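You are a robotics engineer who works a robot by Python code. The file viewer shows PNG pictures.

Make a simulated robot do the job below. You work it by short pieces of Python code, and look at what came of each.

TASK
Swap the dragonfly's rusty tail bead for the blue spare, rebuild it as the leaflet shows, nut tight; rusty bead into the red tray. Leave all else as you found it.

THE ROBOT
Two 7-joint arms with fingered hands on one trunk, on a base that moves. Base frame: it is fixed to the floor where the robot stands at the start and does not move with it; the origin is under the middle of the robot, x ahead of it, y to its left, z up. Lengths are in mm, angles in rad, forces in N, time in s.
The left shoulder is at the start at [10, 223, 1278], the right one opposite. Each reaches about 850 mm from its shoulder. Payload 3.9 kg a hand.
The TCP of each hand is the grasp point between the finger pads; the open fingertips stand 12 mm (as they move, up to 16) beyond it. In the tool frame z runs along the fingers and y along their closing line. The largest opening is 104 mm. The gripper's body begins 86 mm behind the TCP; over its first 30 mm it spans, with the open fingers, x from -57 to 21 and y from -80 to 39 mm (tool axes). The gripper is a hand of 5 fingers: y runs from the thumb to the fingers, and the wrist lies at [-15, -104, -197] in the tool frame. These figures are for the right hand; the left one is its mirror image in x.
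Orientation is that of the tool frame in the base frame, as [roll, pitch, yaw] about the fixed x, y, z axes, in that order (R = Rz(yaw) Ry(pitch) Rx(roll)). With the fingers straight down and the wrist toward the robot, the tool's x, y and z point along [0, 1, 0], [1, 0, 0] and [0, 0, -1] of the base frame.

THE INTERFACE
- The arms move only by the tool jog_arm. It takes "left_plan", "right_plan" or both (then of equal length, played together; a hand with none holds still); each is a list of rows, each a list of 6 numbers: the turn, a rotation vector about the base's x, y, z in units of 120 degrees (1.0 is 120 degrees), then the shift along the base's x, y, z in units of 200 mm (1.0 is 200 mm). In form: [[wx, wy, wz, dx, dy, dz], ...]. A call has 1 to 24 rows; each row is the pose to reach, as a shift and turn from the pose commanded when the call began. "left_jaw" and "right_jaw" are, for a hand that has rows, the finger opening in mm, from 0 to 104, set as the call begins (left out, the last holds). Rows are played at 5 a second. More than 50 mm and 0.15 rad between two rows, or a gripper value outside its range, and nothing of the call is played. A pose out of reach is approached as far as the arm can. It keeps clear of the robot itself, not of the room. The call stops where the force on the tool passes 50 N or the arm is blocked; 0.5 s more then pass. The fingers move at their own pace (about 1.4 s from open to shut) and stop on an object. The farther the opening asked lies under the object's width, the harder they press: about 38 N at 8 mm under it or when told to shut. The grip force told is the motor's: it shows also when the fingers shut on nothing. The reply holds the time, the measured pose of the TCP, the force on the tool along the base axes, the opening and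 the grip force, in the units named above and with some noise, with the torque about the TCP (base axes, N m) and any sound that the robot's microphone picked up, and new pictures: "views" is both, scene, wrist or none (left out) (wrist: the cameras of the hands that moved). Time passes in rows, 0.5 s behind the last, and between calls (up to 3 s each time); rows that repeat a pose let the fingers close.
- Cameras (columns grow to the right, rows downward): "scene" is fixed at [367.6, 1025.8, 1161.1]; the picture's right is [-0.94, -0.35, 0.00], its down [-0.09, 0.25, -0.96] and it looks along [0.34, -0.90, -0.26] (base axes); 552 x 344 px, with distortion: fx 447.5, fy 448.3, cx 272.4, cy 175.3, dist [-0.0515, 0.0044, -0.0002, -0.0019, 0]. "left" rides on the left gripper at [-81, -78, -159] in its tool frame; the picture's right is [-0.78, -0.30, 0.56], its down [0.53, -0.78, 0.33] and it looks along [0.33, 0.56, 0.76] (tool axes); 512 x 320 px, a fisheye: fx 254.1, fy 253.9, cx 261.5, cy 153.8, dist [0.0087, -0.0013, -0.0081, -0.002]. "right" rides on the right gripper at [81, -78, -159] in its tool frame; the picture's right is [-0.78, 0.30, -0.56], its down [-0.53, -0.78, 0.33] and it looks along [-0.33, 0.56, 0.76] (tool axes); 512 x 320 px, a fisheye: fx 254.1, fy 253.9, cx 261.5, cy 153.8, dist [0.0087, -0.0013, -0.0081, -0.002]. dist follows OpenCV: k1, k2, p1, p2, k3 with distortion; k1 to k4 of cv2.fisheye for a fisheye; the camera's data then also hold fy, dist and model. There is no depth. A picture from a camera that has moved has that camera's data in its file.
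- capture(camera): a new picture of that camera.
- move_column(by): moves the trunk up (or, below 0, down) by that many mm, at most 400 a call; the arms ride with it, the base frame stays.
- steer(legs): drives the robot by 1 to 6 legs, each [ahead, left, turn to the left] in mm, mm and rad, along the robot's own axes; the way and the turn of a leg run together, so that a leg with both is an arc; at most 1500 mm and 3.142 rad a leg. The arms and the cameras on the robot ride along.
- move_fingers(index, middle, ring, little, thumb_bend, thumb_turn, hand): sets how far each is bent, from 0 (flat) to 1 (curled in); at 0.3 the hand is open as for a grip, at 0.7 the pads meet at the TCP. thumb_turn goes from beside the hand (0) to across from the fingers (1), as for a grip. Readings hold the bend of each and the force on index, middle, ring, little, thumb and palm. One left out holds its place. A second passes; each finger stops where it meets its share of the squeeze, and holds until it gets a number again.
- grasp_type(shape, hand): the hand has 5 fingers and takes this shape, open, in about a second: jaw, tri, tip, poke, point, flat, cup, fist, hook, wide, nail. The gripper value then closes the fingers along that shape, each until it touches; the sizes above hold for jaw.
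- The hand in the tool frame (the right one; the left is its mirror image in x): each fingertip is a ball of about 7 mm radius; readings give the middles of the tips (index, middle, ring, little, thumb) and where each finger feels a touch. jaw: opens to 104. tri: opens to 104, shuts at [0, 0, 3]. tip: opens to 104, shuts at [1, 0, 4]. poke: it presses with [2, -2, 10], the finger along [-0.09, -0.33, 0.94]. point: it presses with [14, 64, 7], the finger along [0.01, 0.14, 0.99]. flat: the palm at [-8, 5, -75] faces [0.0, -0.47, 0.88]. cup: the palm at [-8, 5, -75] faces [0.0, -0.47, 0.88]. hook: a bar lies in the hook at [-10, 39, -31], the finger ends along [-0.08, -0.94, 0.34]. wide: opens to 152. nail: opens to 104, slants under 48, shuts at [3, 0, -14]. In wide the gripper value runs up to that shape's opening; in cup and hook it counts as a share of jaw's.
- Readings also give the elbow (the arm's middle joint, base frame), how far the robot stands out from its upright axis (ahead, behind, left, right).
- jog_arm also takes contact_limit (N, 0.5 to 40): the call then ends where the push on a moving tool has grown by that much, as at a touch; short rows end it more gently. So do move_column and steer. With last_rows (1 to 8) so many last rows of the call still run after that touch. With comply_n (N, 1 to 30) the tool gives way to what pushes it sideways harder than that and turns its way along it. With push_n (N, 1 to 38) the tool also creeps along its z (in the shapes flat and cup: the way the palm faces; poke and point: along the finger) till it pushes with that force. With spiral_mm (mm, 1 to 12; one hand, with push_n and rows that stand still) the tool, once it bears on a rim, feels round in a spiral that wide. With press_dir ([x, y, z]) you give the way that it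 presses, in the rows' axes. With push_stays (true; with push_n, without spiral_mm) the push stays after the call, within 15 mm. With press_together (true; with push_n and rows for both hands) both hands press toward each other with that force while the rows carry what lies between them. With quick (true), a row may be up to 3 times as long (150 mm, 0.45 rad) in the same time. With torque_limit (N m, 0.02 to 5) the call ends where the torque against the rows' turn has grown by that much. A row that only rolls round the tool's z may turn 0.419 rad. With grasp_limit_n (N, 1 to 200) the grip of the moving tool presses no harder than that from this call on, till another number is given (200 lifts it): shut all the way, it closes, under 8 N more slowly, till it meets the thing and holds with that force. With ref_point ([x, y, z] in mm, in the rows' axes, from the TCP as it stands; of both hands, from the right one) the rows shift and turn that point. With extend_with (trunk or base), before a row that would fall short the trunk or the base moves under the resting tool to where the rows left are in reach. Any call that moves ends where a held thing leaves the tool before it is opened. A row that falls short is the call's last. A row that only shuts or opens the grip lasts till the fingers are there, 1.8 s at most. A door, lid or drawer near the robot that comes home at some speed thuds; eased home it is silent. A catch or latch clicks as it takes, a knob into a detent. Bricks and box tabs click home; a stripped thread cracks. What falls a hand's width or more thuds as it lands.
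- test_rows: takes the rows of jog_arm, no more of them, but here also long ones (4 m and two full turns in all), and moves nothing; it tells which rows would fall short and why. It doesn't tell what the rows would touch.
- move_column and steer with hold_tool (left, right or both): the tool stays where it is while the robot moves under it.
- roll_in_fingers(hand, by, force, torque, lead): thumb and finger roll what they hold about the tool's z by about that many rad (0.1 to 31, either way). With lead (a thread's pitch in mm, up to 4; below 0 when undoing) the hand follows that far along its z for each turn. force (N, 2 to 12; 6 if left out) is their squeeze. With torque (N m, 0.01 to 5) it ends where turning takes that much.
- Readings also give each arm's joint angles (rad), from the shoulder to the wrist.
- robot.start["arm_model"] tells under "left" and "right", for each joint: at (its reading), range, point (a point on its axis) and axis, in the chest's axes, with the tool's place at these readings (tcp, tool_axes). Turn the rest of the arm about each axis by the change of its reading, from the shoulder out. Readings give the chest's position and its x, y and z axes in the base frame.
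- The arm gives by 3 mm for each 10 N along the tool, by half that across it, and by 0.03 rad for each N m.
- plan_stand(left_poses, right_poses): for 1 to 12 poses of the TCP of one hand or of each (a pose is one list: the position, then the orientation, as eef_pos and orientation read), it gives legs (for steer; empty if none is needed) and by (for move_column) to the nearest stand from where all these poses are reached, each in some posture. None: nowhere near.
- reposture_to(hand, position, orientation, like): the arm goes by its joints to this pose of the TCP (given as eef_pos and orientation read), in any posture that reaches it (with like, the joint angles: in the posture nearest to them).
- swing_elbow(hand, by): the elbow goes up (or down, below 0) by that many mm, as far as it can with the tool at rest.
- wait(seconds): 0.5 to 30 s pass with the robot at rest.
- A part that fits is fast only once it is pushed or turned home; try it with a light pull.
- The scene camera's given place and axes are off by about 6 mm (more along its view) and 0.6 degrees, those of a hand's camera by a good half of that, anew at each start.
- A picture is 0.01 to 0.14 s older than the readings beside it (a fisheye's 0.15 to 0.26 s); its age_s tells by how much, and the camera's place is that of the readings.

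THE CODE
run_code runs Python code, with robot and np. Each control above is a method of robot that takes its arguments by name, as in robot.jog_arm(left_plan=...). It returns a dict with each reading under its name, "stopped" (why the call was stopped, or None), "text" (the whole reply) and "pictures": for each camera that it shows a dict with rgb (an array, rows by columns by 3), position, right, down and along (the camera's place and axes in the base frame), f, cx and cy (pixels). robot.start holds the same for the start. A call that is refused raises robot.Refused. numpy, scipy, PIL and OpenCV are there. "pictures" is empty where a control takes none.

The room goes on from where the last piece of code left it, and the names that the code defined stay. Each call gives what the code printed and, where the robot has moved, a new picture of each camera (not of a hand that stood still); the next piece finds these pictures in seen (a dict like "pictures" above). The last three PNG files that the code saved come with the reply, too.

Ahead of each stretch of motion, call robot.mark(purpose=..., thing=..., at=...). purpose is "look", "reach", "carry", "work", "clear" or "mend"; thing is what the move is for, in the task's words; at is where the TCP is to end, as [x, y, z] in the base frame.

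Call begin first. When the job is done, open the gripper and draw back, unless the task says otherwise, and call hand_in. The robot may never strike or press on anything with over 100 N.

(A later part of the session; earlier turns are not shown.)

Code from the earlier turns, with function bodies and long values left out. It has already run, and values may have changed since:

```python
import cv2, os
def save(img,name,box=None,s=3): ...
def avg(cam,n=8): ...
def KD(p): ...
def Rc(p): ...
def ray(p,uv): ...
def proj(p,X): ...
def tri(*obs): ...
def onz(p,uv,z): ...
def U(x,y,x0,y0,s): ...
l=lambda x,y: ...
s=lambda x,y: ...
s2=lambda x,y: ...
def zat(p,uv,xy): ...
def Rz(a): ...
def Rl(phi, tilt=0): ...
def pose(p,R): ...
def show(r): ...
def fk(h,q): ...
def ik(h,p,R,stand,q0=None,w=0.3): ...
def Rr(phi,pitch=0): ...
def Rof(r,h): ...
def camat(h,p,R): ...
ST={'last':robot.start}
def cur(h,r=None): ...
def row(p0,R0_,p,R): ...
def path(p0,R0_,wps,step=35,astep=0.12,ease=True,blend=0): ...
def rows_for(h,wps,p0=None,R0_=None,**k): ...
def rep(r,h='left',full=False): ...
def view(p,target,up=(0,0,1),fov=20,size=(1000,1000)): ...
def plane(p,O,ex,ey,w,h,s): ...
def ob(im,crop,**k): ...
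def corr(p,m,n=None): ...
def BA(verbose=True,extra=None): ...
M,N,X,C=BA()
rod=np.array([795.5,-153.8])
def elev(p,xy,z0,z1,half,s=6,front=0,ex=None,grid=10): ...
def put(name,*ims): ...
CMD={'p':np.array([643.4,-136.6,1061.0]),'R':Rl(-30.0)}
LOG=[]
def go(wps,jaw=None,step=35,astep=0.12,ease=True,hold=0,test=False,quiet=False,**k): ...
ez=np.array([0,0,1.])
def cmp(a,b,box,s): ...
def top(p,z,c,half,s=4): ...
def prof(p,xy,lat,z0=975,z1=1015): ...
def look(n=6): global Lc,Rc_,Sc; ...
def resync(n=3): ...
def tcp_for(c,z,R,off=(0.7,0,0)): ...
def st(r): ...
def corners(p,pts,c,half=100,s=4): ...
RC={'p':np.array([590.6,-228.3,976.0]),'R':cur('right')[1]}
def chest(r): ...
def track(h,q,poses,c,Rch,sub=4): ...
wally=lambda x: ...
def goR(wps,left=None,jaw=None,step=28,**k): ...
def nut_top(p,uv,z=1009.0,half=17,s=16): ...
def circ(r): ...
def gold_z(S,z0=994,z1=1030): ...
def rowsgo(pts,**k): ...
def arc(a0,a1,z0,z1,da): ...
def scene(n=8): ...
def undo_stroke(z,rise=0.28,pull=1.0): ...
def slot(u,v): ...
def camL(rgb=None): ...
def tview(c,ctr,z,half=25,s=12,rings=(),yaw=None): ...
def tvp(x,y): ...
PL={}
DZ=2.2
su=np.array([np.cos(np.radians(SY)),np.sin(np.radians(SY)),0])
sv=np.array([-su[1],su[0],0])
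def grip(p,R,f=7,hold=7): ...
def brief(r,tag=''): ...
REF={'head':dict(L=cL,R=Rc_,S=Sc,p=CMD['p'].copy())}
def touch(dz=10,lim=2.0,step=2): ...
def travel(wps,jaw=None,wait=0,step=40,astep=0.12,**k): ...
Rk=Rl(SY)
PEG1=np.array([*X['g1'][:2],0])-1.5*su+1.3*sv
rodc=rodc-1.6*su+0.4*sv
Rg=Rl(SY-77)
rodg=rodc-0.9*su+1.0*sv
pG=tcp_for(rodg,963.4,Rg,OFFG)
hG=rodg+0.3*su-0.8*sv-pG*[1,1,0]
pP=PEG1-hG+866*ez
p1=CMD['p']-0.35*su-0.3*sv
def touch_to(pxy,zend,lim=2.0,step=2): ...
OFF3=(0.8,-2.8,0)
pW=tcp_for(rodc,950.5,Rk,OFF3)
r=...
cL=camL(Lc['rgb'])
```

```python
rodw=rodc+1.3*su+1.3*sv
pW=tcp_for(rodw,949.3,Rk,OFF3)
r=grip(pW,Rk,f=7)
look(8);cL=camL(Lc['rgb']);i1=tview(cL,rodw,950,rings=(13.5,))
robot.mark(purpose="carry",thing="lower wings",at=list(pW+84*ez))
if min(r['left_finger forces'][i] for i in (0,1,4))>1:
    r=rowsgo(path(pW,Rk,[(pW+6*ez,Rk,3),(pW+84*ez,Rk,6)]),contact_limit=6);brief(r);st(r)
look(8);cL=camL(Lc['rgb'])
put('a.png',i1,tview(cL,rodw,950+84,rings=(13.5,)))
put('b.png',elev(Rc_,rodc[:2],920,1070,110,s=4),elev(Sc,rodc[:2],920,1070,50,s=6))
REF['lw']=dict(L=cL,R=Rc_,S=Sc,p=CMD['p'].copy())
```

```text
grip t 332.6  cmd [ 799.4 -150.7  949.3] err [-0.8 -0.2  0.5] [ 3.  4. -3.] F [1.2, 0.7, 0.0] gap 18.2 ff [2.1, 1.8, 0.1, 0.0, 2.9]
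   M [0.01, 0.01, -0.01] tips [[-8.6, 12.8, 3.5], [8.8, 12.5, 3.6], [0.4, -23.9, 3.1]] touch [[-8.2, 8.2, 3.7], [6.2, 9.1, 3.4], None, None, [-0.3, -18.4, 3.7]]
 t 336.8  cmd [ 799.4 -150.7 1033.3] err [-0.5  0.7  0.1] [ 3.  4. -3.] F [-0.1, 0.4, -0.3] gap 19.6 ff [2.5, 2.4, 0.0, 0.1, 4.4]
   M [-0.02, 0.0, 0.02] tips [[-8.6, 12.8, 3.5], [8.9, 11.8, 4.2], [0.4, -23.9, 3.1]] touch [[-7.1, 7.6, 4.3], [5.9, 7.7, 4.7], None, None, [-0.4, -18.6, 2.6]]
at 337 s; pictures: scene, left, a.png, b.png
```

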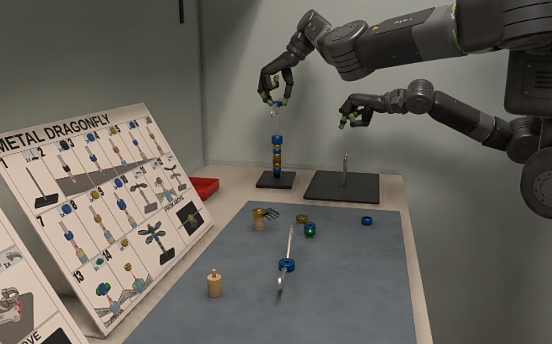

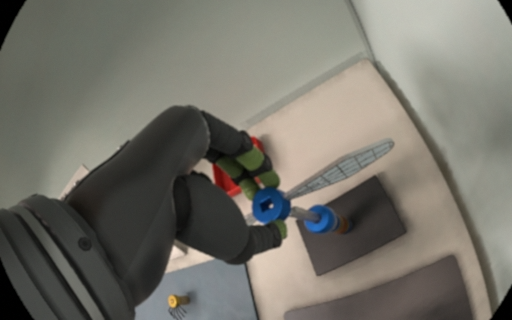

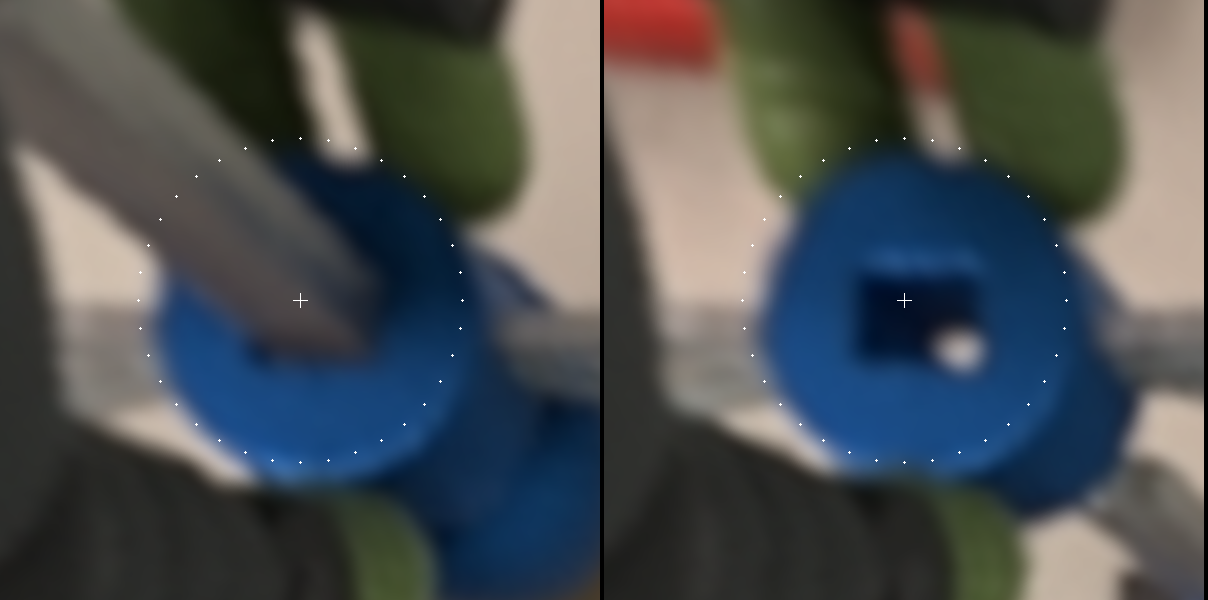

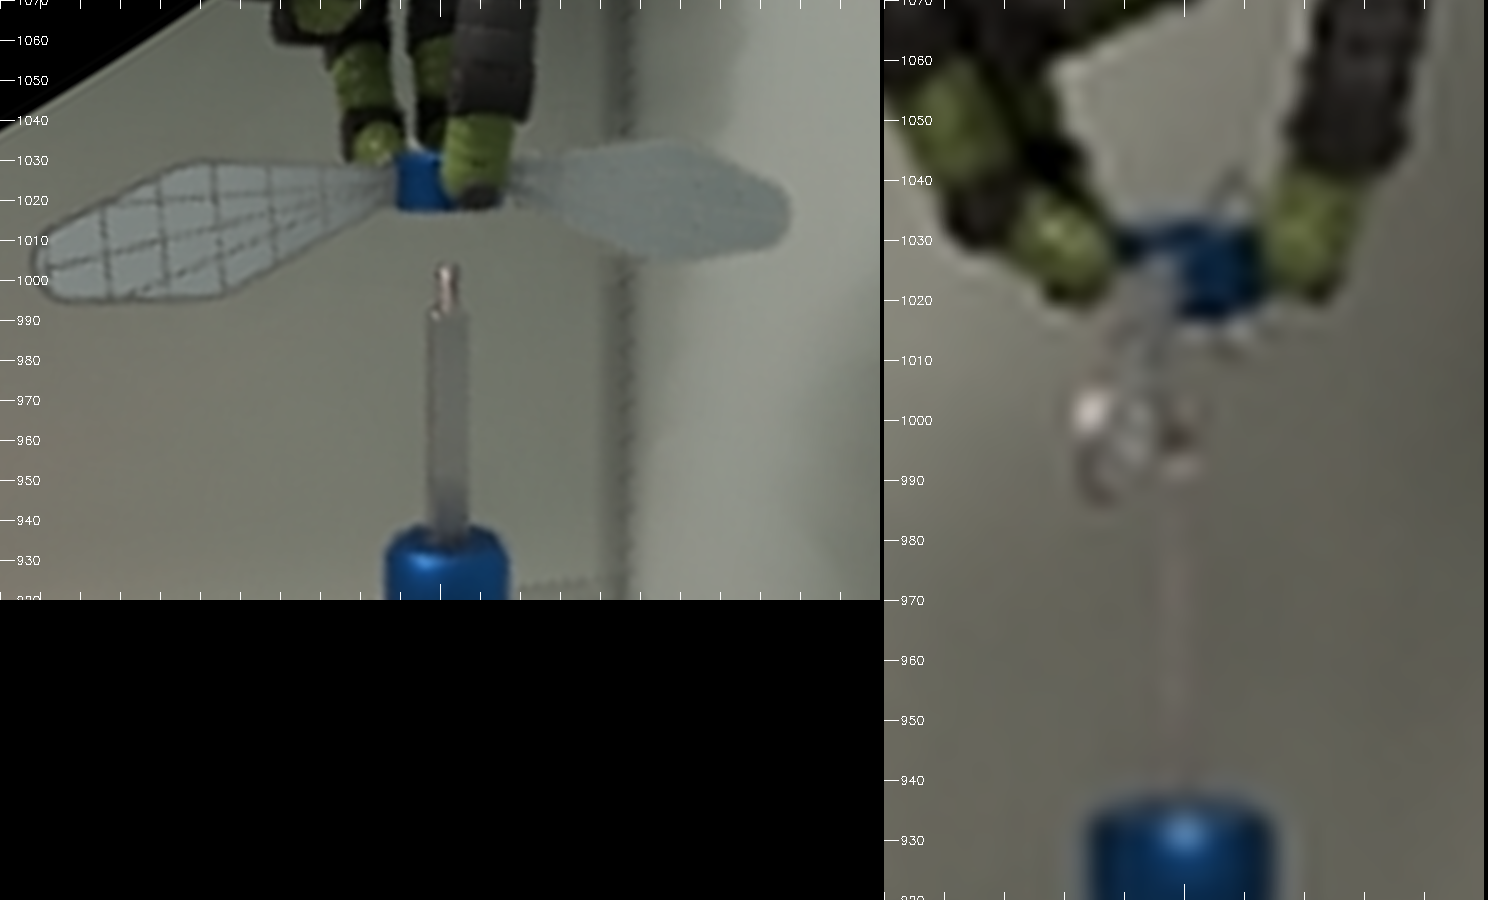

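```python
hW=rodw-1.4*su-1.2*sv-pW*[1,1,0];print(hW)
PEG2=np.array([*X['g2'][:2],0])-0.8*su+0.8*sv
pP=PEG2-hW+866.5*ez
robot.mark(purpose="carry",thing="lower wings (onto a parking peg)",at=list(PEG2-hW+850*ez))
r=travel([(np.array([762,-150,1040.]),Rk,24),(np.array([725,-40,1030.]),Rk,36),(np.array([672,400,935.]),Rk,44),(pP+[2,-12,42],Rk,36),(pP+20*ez,Rk,22),(pP,Rk,10)])
look(10);cL=camL(Lc['rgb'])
put('a.png',tview(cL,PEG2,867.2,rings=(13.5,),half=30,s=10),tview(cL,PEG2,837.2,rings=(11,),half=30,s=10))
put('b.png',elev(Sc,PEG2[:2],800,890,50,s=12))
```

```text
[-4.  -1.4  0. ]
go t 341.9  cmd [666.1 489.1 866.5] err [-0.8  1.5  2.4] [ 1.  4. -3.] F [0.3, -0.5, -0.8] gap 18.9 ff [2.6, 2.9, 0.1, 0.0, 4.1]
    elbow [374.7, 530.0, 1302.1] [0.511, 1.881, -1.4, 1.789, 0.48, -0.375, 1.744]
at 342 s; pictures: scene, left, a.png, b.png
```

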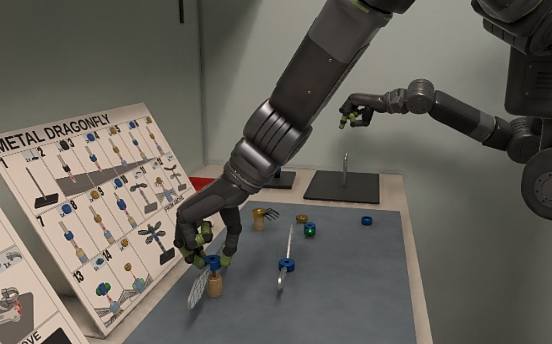

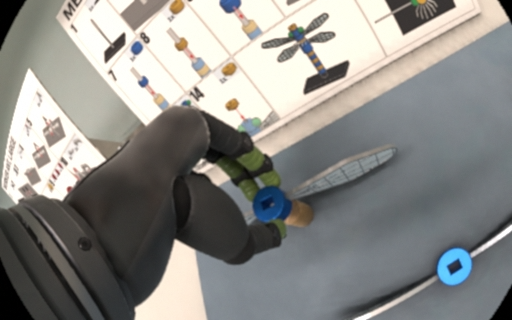

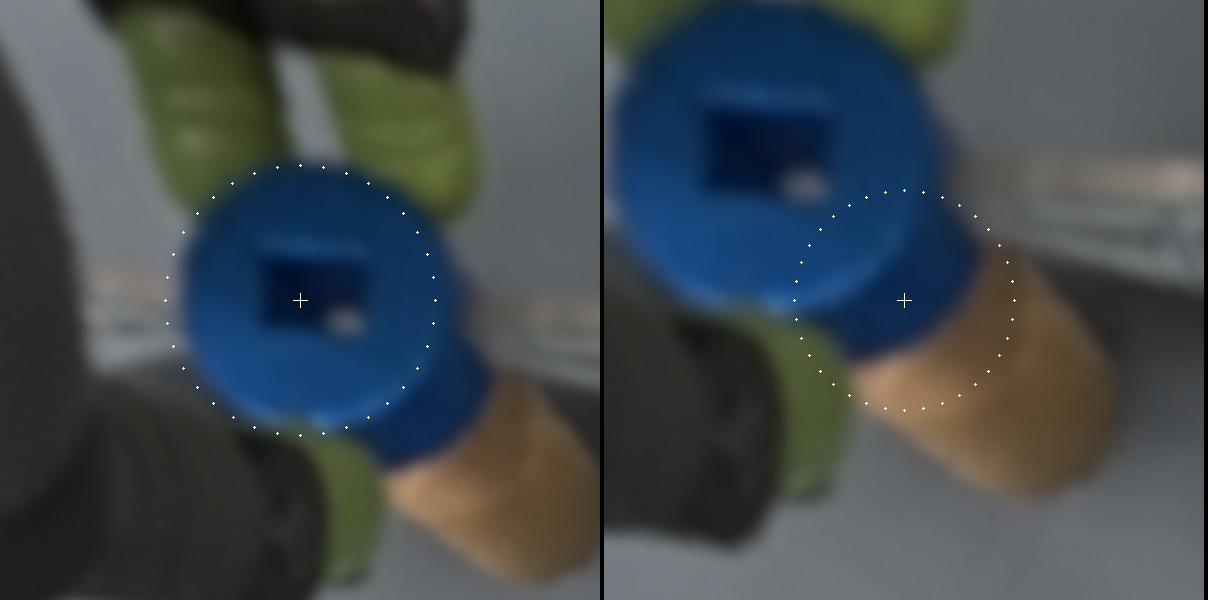

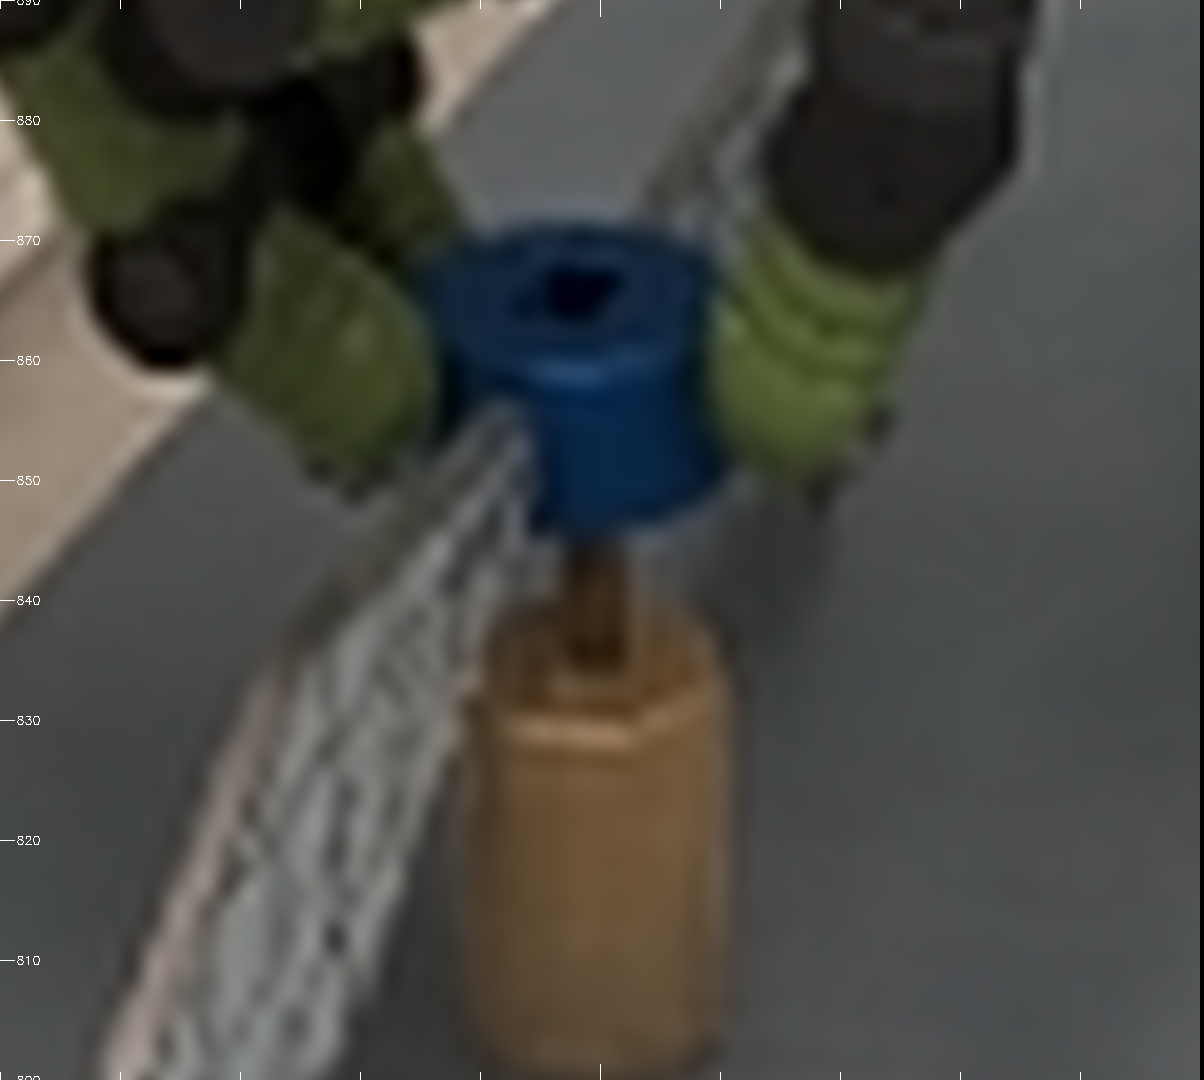

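```python
look(6)
put('a.png',Lc['rgb'],Sc['rgb'])
put('b.png',Rc_['rgb'])
```

```text
at 342 s; pictures: a.png, b.png
```

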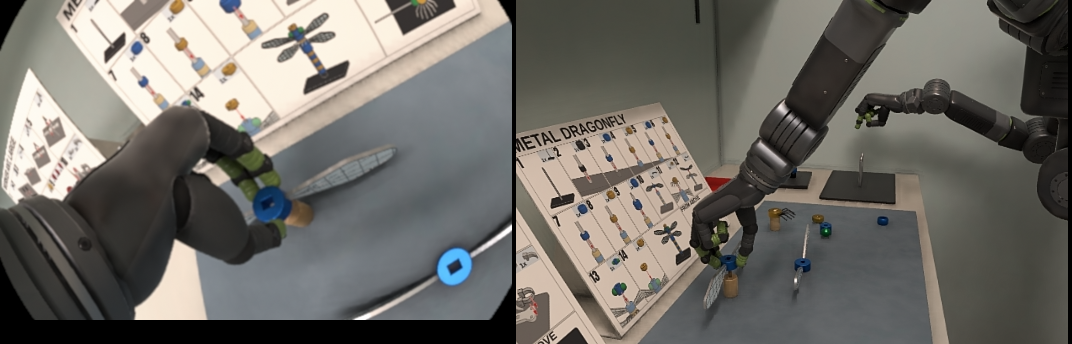

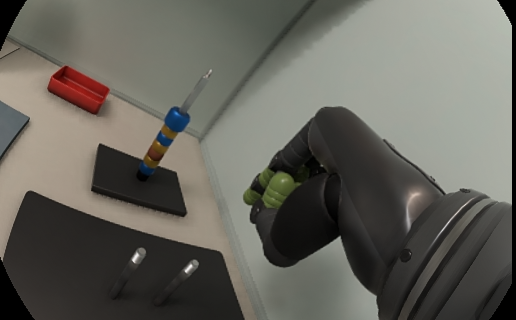

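```python
p=CMD['p']-1.4*su
robot.mark(purpose='carry',thing='lower wings',at=[float(p[0]),float(p[1]),849.5])
r=touch_to(p,846,lim=1.8,step=1.6);st(r)
look(6)
put('a.png',elev(Sc,PEG2[:2],800,880,40,6),tview(camL(ST['Lraw']['rgb']),PEG2,r['left_eef_pos'][2]+2,30,8))
```

```text
touch t 344.9 stopped in row 13 (left hand): the force on the tool changed by as much as was asked; the commanded pose now lies on the row's line, as far along as the tool got cmd [664.7 488.7 849.5] err [0. 0. 0.] [0. 0. 0.] F [0.5, 0.5, 0.8] gap 20.5 ff [4.0, 2.8, 0.0, 0.0, 5.0]
    meas [662.4, 490.0, 850.7]
   M [-0.02, 0.02, -0.02] tips [[-8.4, 13.3, 3.4], [8.9, 10.2, 2.8], [0.6, -22.9, 3.0]] touch [[-6.9, 9.0, 3.6], [6.1, 8.2, 2.8], None, None, [-2.1, -17.4, 3.4]]
at 345 s; pictures: scene, left, a.png
```

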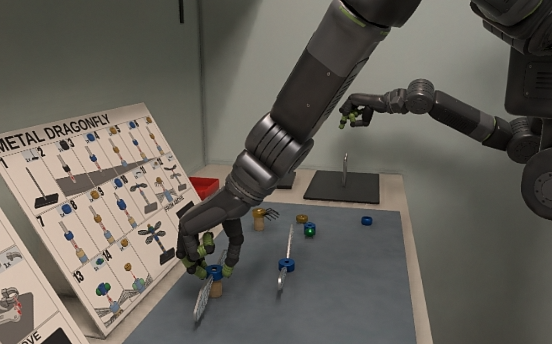

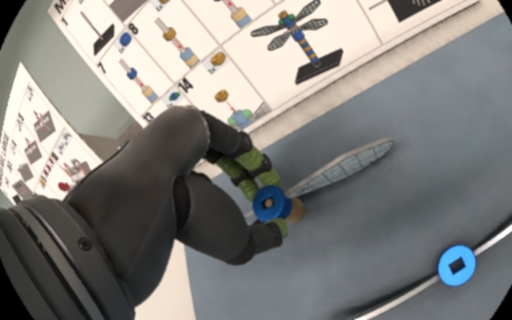

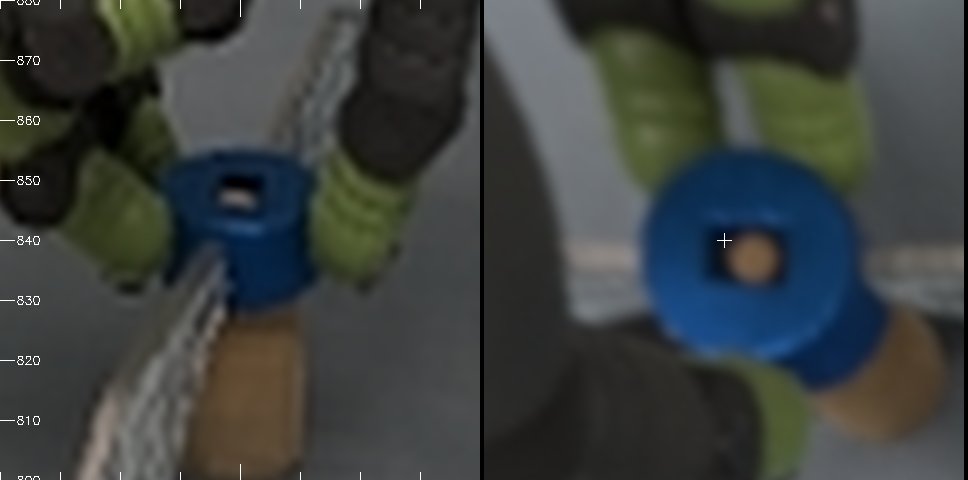

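```python
PL['lw']=dict(p=CMD['p'].copy(),R=CMD['R'].copy(),c=CMD['p']+CMD['R']@np.array([-3,-2.5,0]))
REF['lw_peg']=(ST['Lraw'],Sc['rgb'].copy(),ST['last'])
p0=CMD['p'].copy()
robot.mark(purpose='clear',thing='lower wings',at=[float(p0[0]),float(p0[1]),float(p0[2]+35)])
r=rowsgo([(CMD['p'],CMD['R'])],left_jaw=41);brief(r,'open')
Rt=Rl(13.5,27);OFFT=np.array([0,-0.6,3.7])
rc3=np.array([rodc[0],rodc[1],0.])
pre=tcp_for(rc3+85*sv,945,Rt,OFFT)
print(pre)
robot.mark(purpose='reach',thing='thorax bead',at=[float(x) for x in pre])
r=travel([(p0+[0,0,30],Rk,15),(p0+[10,-60,85],Rk,35),(pre+[-20,90,10],Rl(13.5,22),45),(pre,Rt,35)])
r=robot.grasp_type(shape='tip',hand='left');ST['last']=r;print(r['left_fingertips'],r['left_finger_gap'])
look(6)
put('a.png',elev(Rc_,rod,800,1030,60,3),elev(Sc,rod,800,1030,60,3))
```

```text
open t 347.2  cmd [664.7 488.7 849.5] err [-0.3 -0.1  0.6] [ 1.  4. -3.] F [0.4, 0.4, 0.6] gap 41.0 ff [0.0, 0.0, 0.0, 0.0, 0.0]
[775.9 -67.7 948.3]
go t 351.9  cmd [775.9 -67.7 948.3] err [-1.   0.2  0.3] [-1.  0. -1.] F [0.6, -0.8, 0.3] gap 41.0 ff [0.1, 0.0, 0.1, 0.0, 0.0]
    elbow [527.9, 280.0, 1059.4] [0.89, 0.616, -0.862, 1.573, 0.396, -1.304, 1.621]
[[-1.0, 57.2, 2.8], [9.3, -3.2, -43.1], [24.8, -7.4, -56.2], [36.7, -8.4, -62.2], [0.1, -59.6, 1.9]] 97.2
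at 354 s; pictures: scene, left, a.png
```

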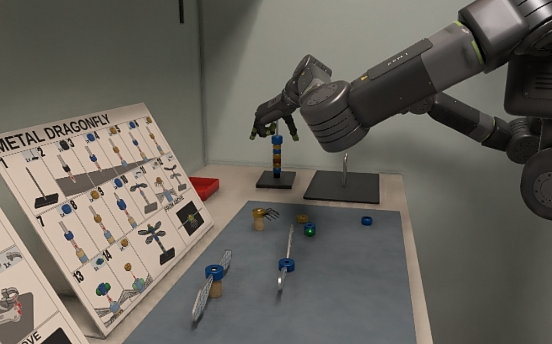

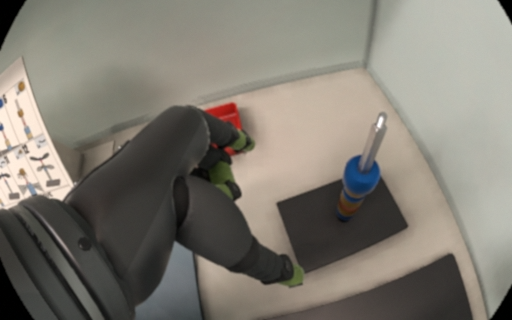

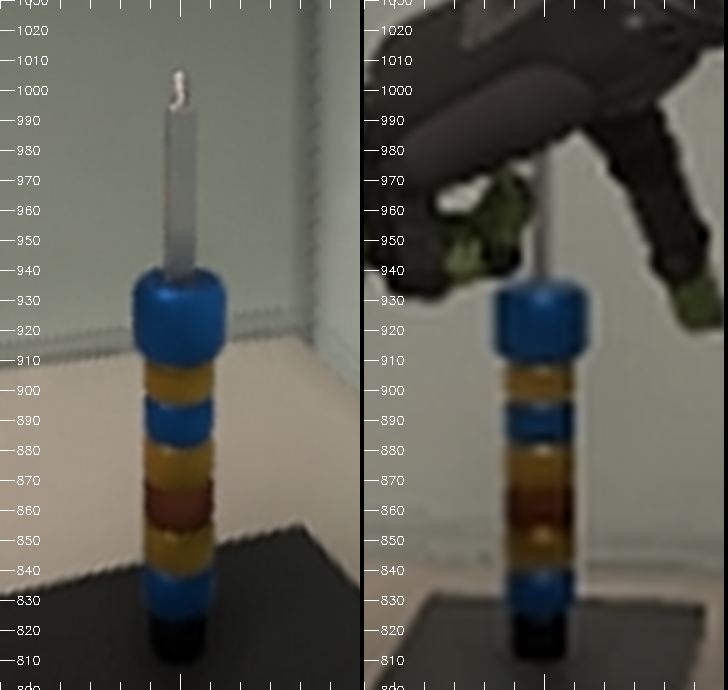

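```python
tgt=tcp_for(rc3,928.5,Rt,OFFT)
robot.mark(purpose='reach',thing='thorax bead',at=[float(x) for x in tgt])
r=travel([(tgt+30*sv+[0,0,2],Rt,18),(tgt,Rt,10)],jaw=54,contact_limit=3)
st(r)
look(6)
cl=camL(ST['Lraw']['rgb'])
put('a.png',tview(cl,rodc,937,40,8,rings=(15.5,)),elev(Rc_,rod,880,1030,60,4),elev(Sc,rod,880,1030,60,4))
```

```text
go t 358.0  cmd [ 795.8 -150.3  931.8] err [ 0.4 -0.1  0.2] [-1.  0. -1.] F [0.0, 0.7, -1.2] gap 53.5 ff [0.0, 0.1, 0.0, 0.1, 0.0]
    elbow [527.7, 196.7, 1062.4] [0.993, 0.363, -0.904, 1.23, 0.316, -1.218, 1.595]
   M [0.01, 0.03, -0.01] tips [[-0.5, 34.4, 4.0], [9.1, -4.1, -47.2], [-0.5, -35.1, 2.3]] touch None
at 358 s; pictures: scene, left, a.png
```

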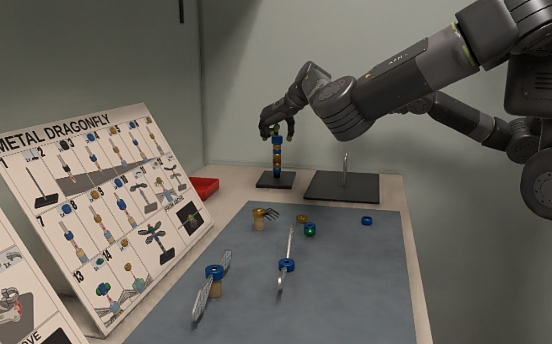

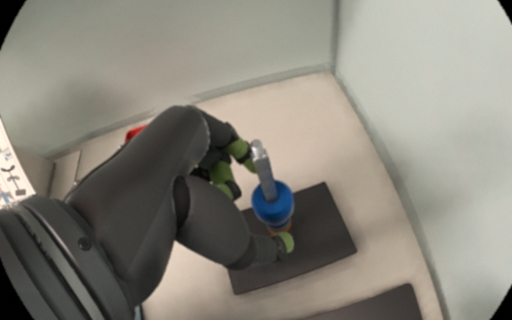

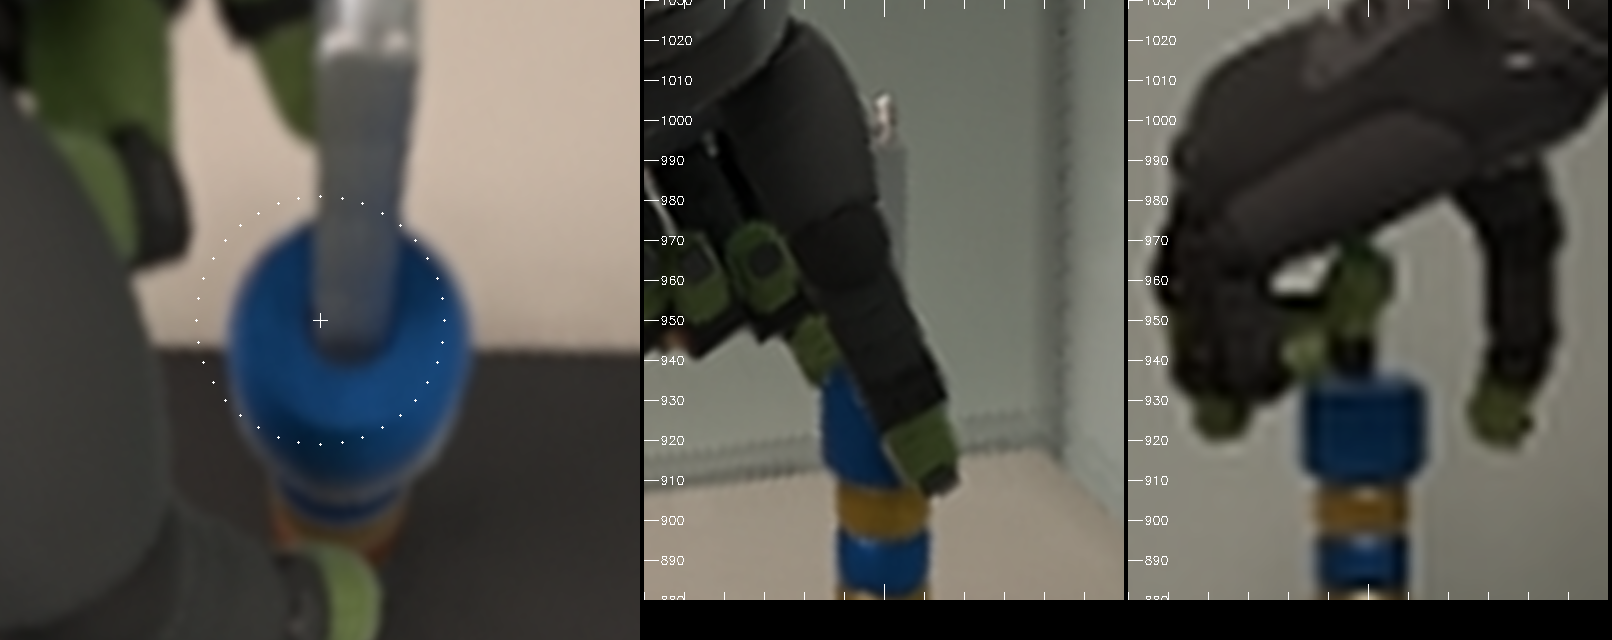

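```python
def tipsW(r=None):
    r=r or ST['last'];return [CMD['p']+CMD['R']@np.array(r['left_fingertips'][i]) for i in (0,4)]
def markv(cl,P,col=(255,0,0),rad=None,s=4,box=(200,110,360,290)):
    im=cv2.resize(cl['rgb'][box[1]:box[3],box[0]:box[2]].astype(np.uint8),None,fx=s,fy=s,interpolation=cv2.INTER_CUBIC)
    for p in P:
        q=np.array(proj(cl,p)).ravel()
        cv2.circle(im,(int((q[0]-box[0]+.5)*s),int((q[1]-box[1]+.5)*s)),3,col,-1)
    return im
T=tipsW()
cams=[cl]
im=markv(cl,T+[(T[0]+T[1])/2,np.array([*rodc[:2],937])])
im2=markv(Rc_,[t-ez*DZ for t in T],box=(120,60,240,200),s=5)
put('a.png',im,im2)
print(T)
```

```text
[array([ 829.7, -144.5,  928.5]), array([ 762., -160.,  930.])]
at 358 s; pictures: a.png
```

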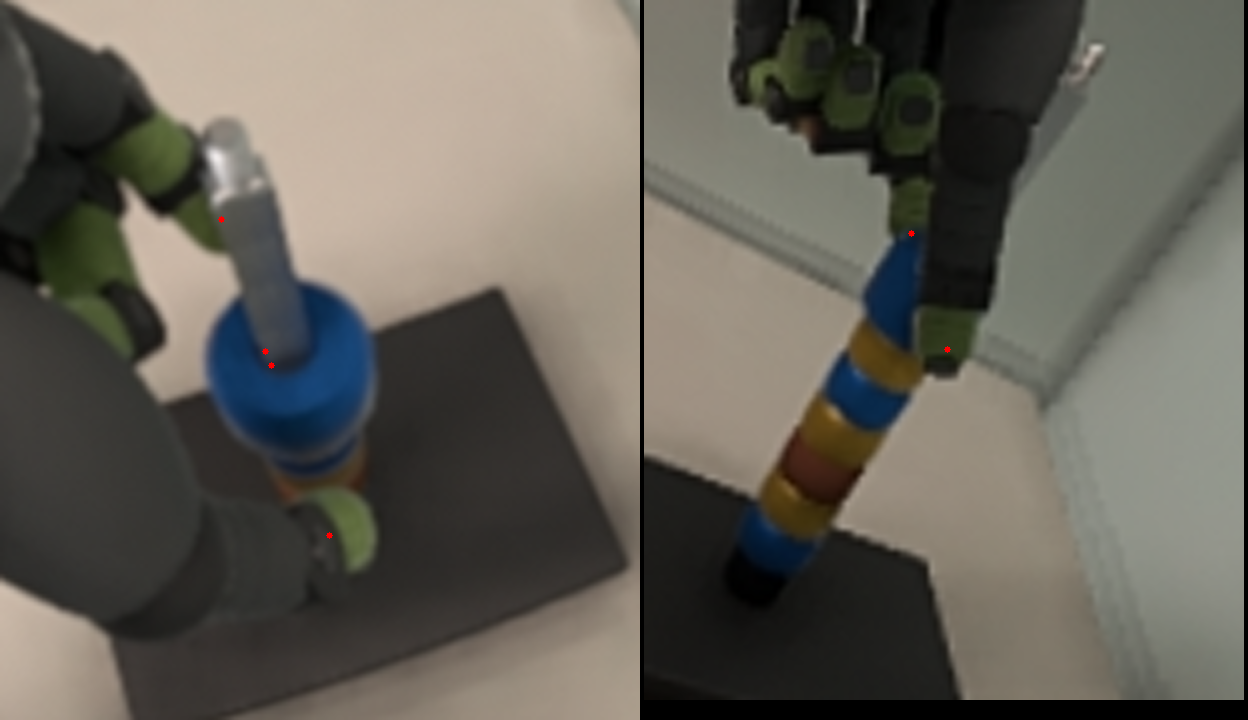

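```python
print(rod,rodc,(np.array([*rod[:2],0])-rc3)@su,(np.array([*rod[:2],0])-rc3)@sv)
print(ST['last']['left_eef_pos'],ST['last']['right_eef_pos'],RC['p'])
a=tview(cl,rodc,929,45,8,rings=(15.5,))
for t in T:
    d=t-np.array([*rodc[:2],929]);cv2.circle(a,(int(360-d@sv*8),int(360-d@su*8)),58,(255,0,0),1)
b=elev(Rc_,T[1][:2],900,960,30,10)
put('a.png',a,b,elev(Rc_,rod,880,1020,30,5))
```

```text
[ 795.5 -153.8] [ 795.6 -152.1    0. ] -0.45636320352215953 -1.62110603607667
[796.2, -150.4, 932.0] [618.5, -208.8, 966.0] [ 620. -208.  965.]
at 358 s; pictures: a.png
```

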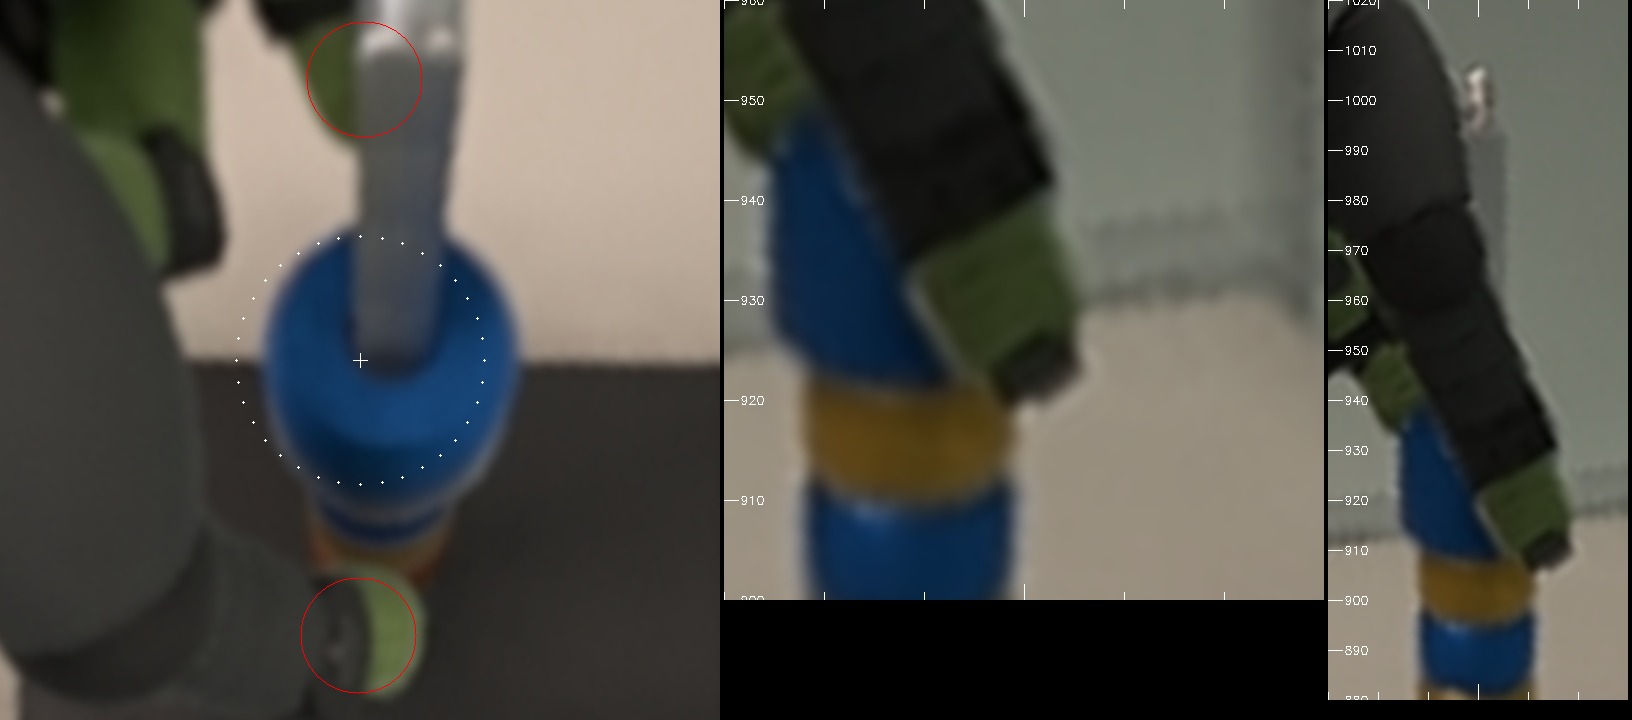

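```python
pg=CMD['p']-3.8*sv+0.3*su
rodT=rc3-3.8*sv+0.3*su   # rod in the command frame for the tilted hand
robot.mark(purpose='reach',thing='thorax bead',at=[float(x) for x in pg])
r=grip(pg,Rt,f=6,hold=6)
look(6)
cl=camL(ST['Lraw']['rgb']);T=tipsW()
def pinchview(z,rad=12,half=35,ctr=None,yaw=None):
    cl=camL(ST['Lraw']['rgb']);T=tipsW();ctr=(T[0]+T[1])/2 if ctr is None else ctr
    a=tview(cl,ctr,z,half,8,rings=(rad,),yaw=yaw);return a
put('a.png',pinchview(937,15.5),elev(Rc_,rod,880,1020,40,4),elev(Sc,rod,880,1020,50,4))
```

```text
grip t 359.7  cmd [ 796.9 -154.   931.8] err [0.2 0.6 0.7] [-1.  0. -1.] F [-0.1, -1.8, 0.2] gap 24.2 ff [5.0, 0.0, 0.0, 0.0, 4.9]
   M [0.01, 0.03, -0.01] tips [[0.3, 18.2, 4.1], [9.1, -2.7, -49.7], [0.3, -22.5, 3.5]] touch [[1.3, 12.9, 2.9], None, None, None, [1.8, -16.2, 1.8]]
at 360 s; pictures: scene, left, a.png
```

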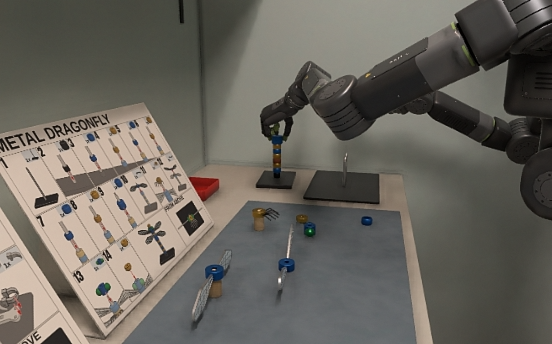

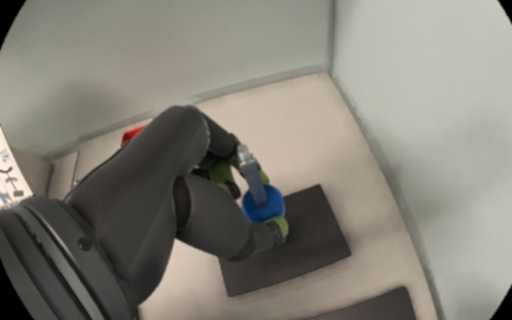

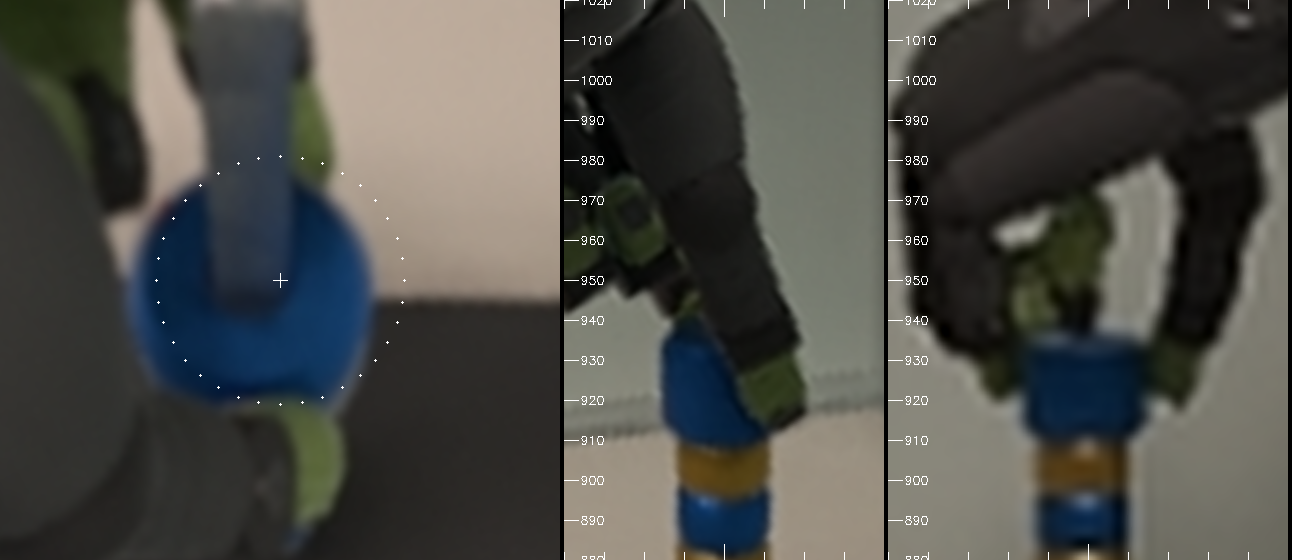

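```python
r=robot.wait(seconds=0.5);rep(r);st(r);print(r['text'])
look(6)
put('a.png',pinchview(937,15.5),elev(Rc_,rod,880,1020,40,4),elev(Sc,rod,880,1020,50,4))
for l_ in LOG[-4:]: print(l_)
```

```text
t 360.2 stop None | left [797.0, -153.4, 932.7] [-180.    27.   103.5] F [1.6, -1.4, 0.0] M [-0.01, -0.03, 0.02] gap 22.8 grip 6.3 ff [6.4, 0.0, 0.0, 0.0, 5.6, 0.0]
    ['stops so far: 1']
   M [-0.01, -0.03, 0.02] tips [[0.3, 18.2, 4.1], [9.3, -3.0, -55.7], [0.3, -22.5, 3.5]] touch [[2.6, 13.3, 3.5], None, None, None, [1.9, -15.3, 2.2]]
time_s: 360.2
left_eef_pos: [797.0, -153.4, 932.7]
left_orientation: [-3.141, 0.472, 1.806]
left_ft_force: [1.6, -1.4, 0.0]
left_mean force: [0.25, -0.74, 0.09]
left_moment: [-0.01, -0.03, 0.02]
left_finger_gap: 22.8
left_gripper_force: 6.3
left_shape: tip
left_bend: [0.61, 0.98, 1.0, 1.0, 0.6, 1.0]
left_finger forces: [6.4, 0.0, 0.0, 0.0, 5.6, 0.0]
left_fingertips: [[0.3, 18.2, 4.1], [9.3, -3.0, -55.7], [25.4, -7.2, -61.9], [35.8, -6.9, -67.6], [0.3, -22.5, 3.5]]
left_touch: [[2.6, 13.3, 3.5], -, -, -, [1.9, -15.3, 2.2]]
left_joint angles: [1.0, 0.351, -0.906, 1.21, 0.312, -1.211, 1.593]
left_elbow: [529.4, 185.7, 1066.3]
right_eef_pos: [620.8, -209.2, 966.0]
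right_orientation: [2.48, 0.0, 1.402]
right_ft_force: [0.2, 0.5, 0.0]
right_mean force: [-0.25, -0.06, -0.28]
right_moment: [-0.02, 0.0, -0.01]
right_finger_gap: 0.2
right_gripper_force: 0.1
right_shape: poke
right_bend: [0.71, 0.93, 0.95, 0.96, 1.0, 1.0]
right_finger forces: [0.0, 0.0, 0.1, 0.1, 0.1, 0.1]
right_fingertips: [[2.9, 0.1, 2.7], [-8.7, -4.1, -47.9], [-25.2, -6.9, -55.8], [-36.7, -7.7, -60.8], [6.3, -3.7, -40.8]]
right_joint angles: [0.494, 0.18, -0.731, 1.789, -0.164, -0.846, 0.611]
right_elbow: [143.7, -269.9, 948.9]
trunk travel left (down, up): [-342.0, 49.0]
robot x, y, heading: [126.6, 53.2, -0.521]
stands out: [714.0, 340.0, 402.0, 336.0]
chest position: [103.5, 63.8, 1227.8]
chest axes: [[0.8664, -0.4992, -0.012], [0.4993, 0.8664, -0.0004], [0.0106, -0.0057, 0.9999]]
stops so far: 1
(347.2, array([664.7, 488.7, 849.5]), array([-0.3, -0.1,  0.6]), array([ 1.1,  4. , -3.4]), [0.55, 1.841, -1.456, 1.766, 0.408, -0.384, 1.799])
(351.9, array([775.9, -67.7, 948.3]), array([-1. ,  0.2,  0.3]), array([-0.9,  0.3, -0.7]), [0.89, 0.616, -0.862, 1.573, 0.396, -1.304, 1.621])
(358.0, array([ 795.8, -150.3,  931.8]), array([ 0.4, -0.1,  0.2]), array([-0.9,  0.3, -0.7]), [0.993, 0.363, -0.904, 1.23, 0.316, -1.218, 1.595])
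(359.7, array([ 796.9, -154. ,  931.8]), array([0.2, 0.6, 0.7]), array([-0.9,  0.3, -0.7]), [1.0, 0.351, -0.906, 1.21, 0.312, -1.211, 1.593])
at 360 s; pictures: scene, a.png
```

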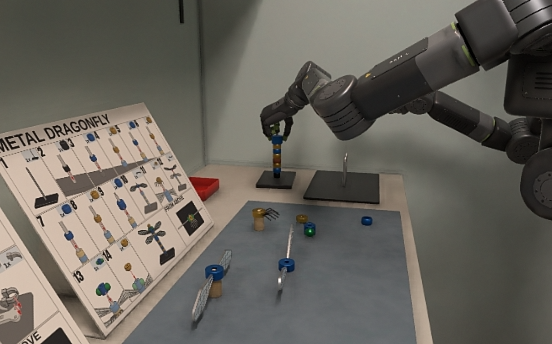

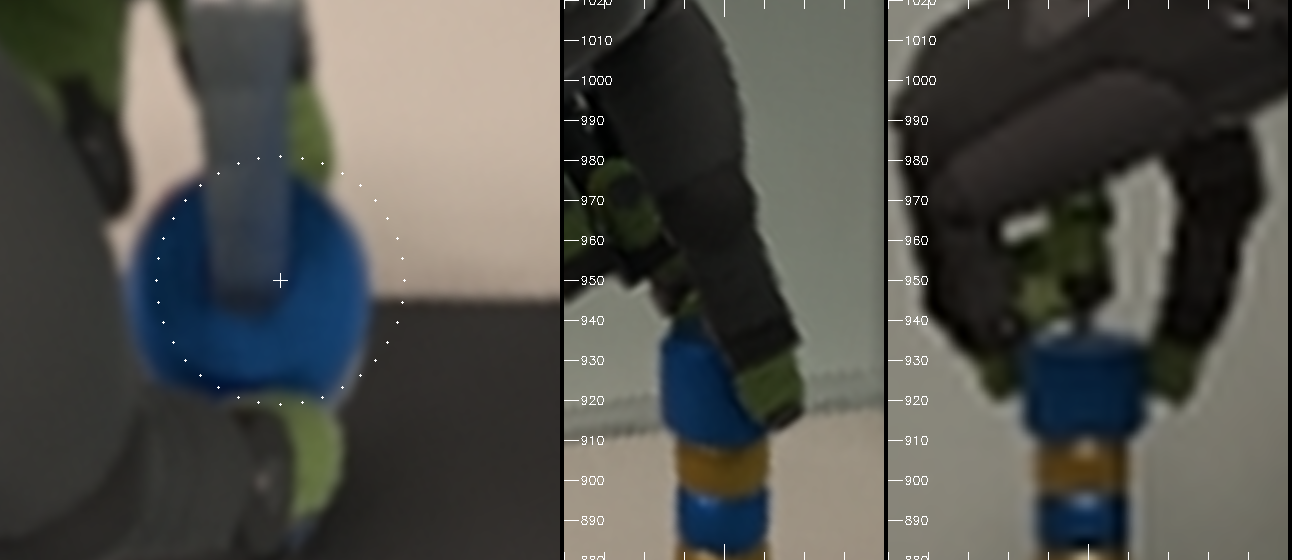

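```python
p0=CMD['p'].copy();pg=p0+3.6*sv
robot.mark(purpose='mend',thing='thorax bead',at=[float(x) for x in pg])
r=rowsgo([(p0,Rt)]+[(p0+(pg-p0)*k,Rt) for k in (0.15,0.45,0.75,0.93,1)],left_jaw=38);brief(r);print(r['left_elbow'],r['chest position'],r['chest axes'],r['robot x, y, heading'])
look(6)
put('a.png',pinchview(937,15.5),elev(Rc_,rod,880,1020,40,4),elev(Sc,rod,880,1020,50,4))
```

```text
t 362.6  cmd [ 796.1 -150.5  931.8] err [-0.2  1.   1.5] [-1.  0.  1.] F [0.5, -0.2, -0.1] gap 35.4 ff [0.0, 0.0, 0.0, 0.1, 0.0]
[529.2, 189.1, 1064.5] [103.4, 63.9, 1227.8] [[0.8664, -0.4992, -0.0119], [0.4992, 0.8665, -0.0005], [0.0106, -0.0055, 0.9999]] [126.6, 53.2, -0.519]
at 363 s; pictures: scene, left, a.png
```

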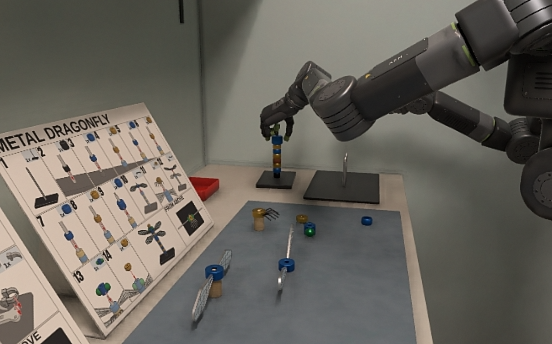

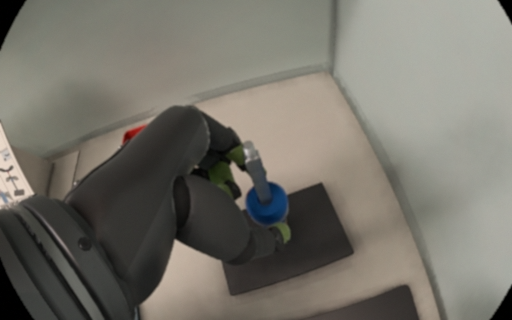

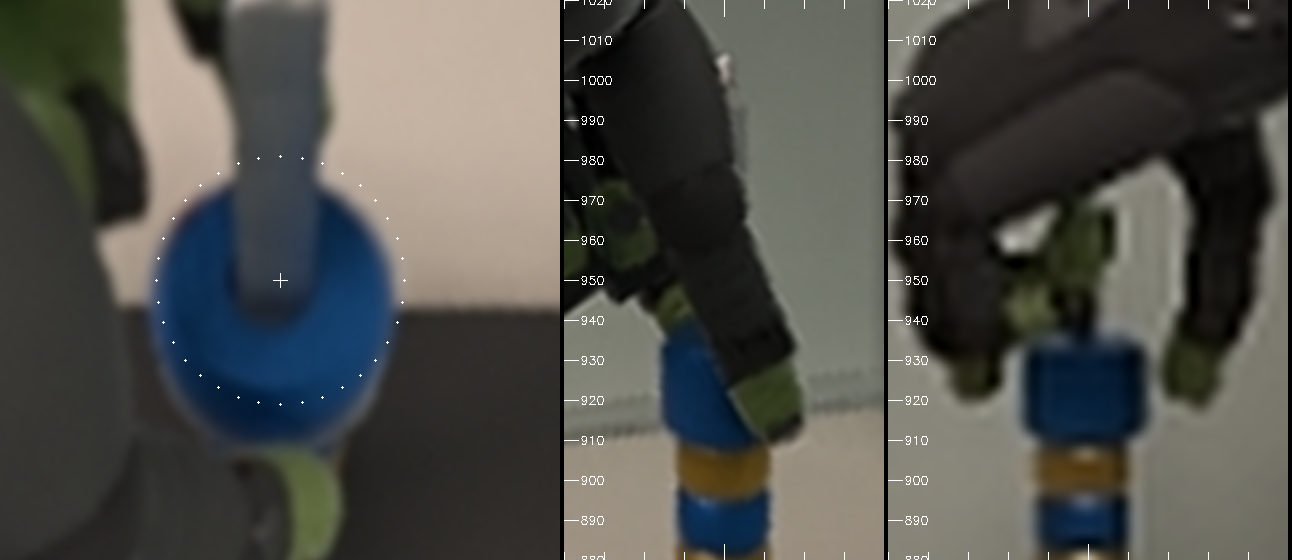

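```python
p0=CMD['p'].copy();pg=p0+0.8*sv-0.5*su-ez*0.5
robot.mark(purpose='reach',thing='thorax bead',at=[float(x) for x in pg])
r=rowsgo([(p0+(pg-p0)*k,Rt) for k in (0.5,1,1,1,1)],left_jaw=0,grasp_limit_n=6);brief(r);st(r);print(r['left_elbow'])
look(6)
put('a.png',pinchview(937,15.5),elev(Rc_,rod,880,1020,40,4),elev(Sc,rod,880,1020,50,4))
```

```text
t 364.6  cmd [ 795.4 -149.8  931.3] err [0.4 0.3 1.7] [-1.  0. -1.] F [1.6, -2.4, 0.7] gap 26.1 ff [6.4, 0.0, 0.0, 0.0, 6.0]
   M [-0.03, 0.03, 0.0] tips [[-0.7, 19.7, 3.6], [7.6, -2.9, -58.8], [-0.3, -23.0, 3.0]] touch [[1.0, 14.8, 3.7], None, None, None, [0.2, -16.9, 2.6]]
[528.4, 194.7, 1066.9]
at 365 s; pictures: scene, left, a.png
```

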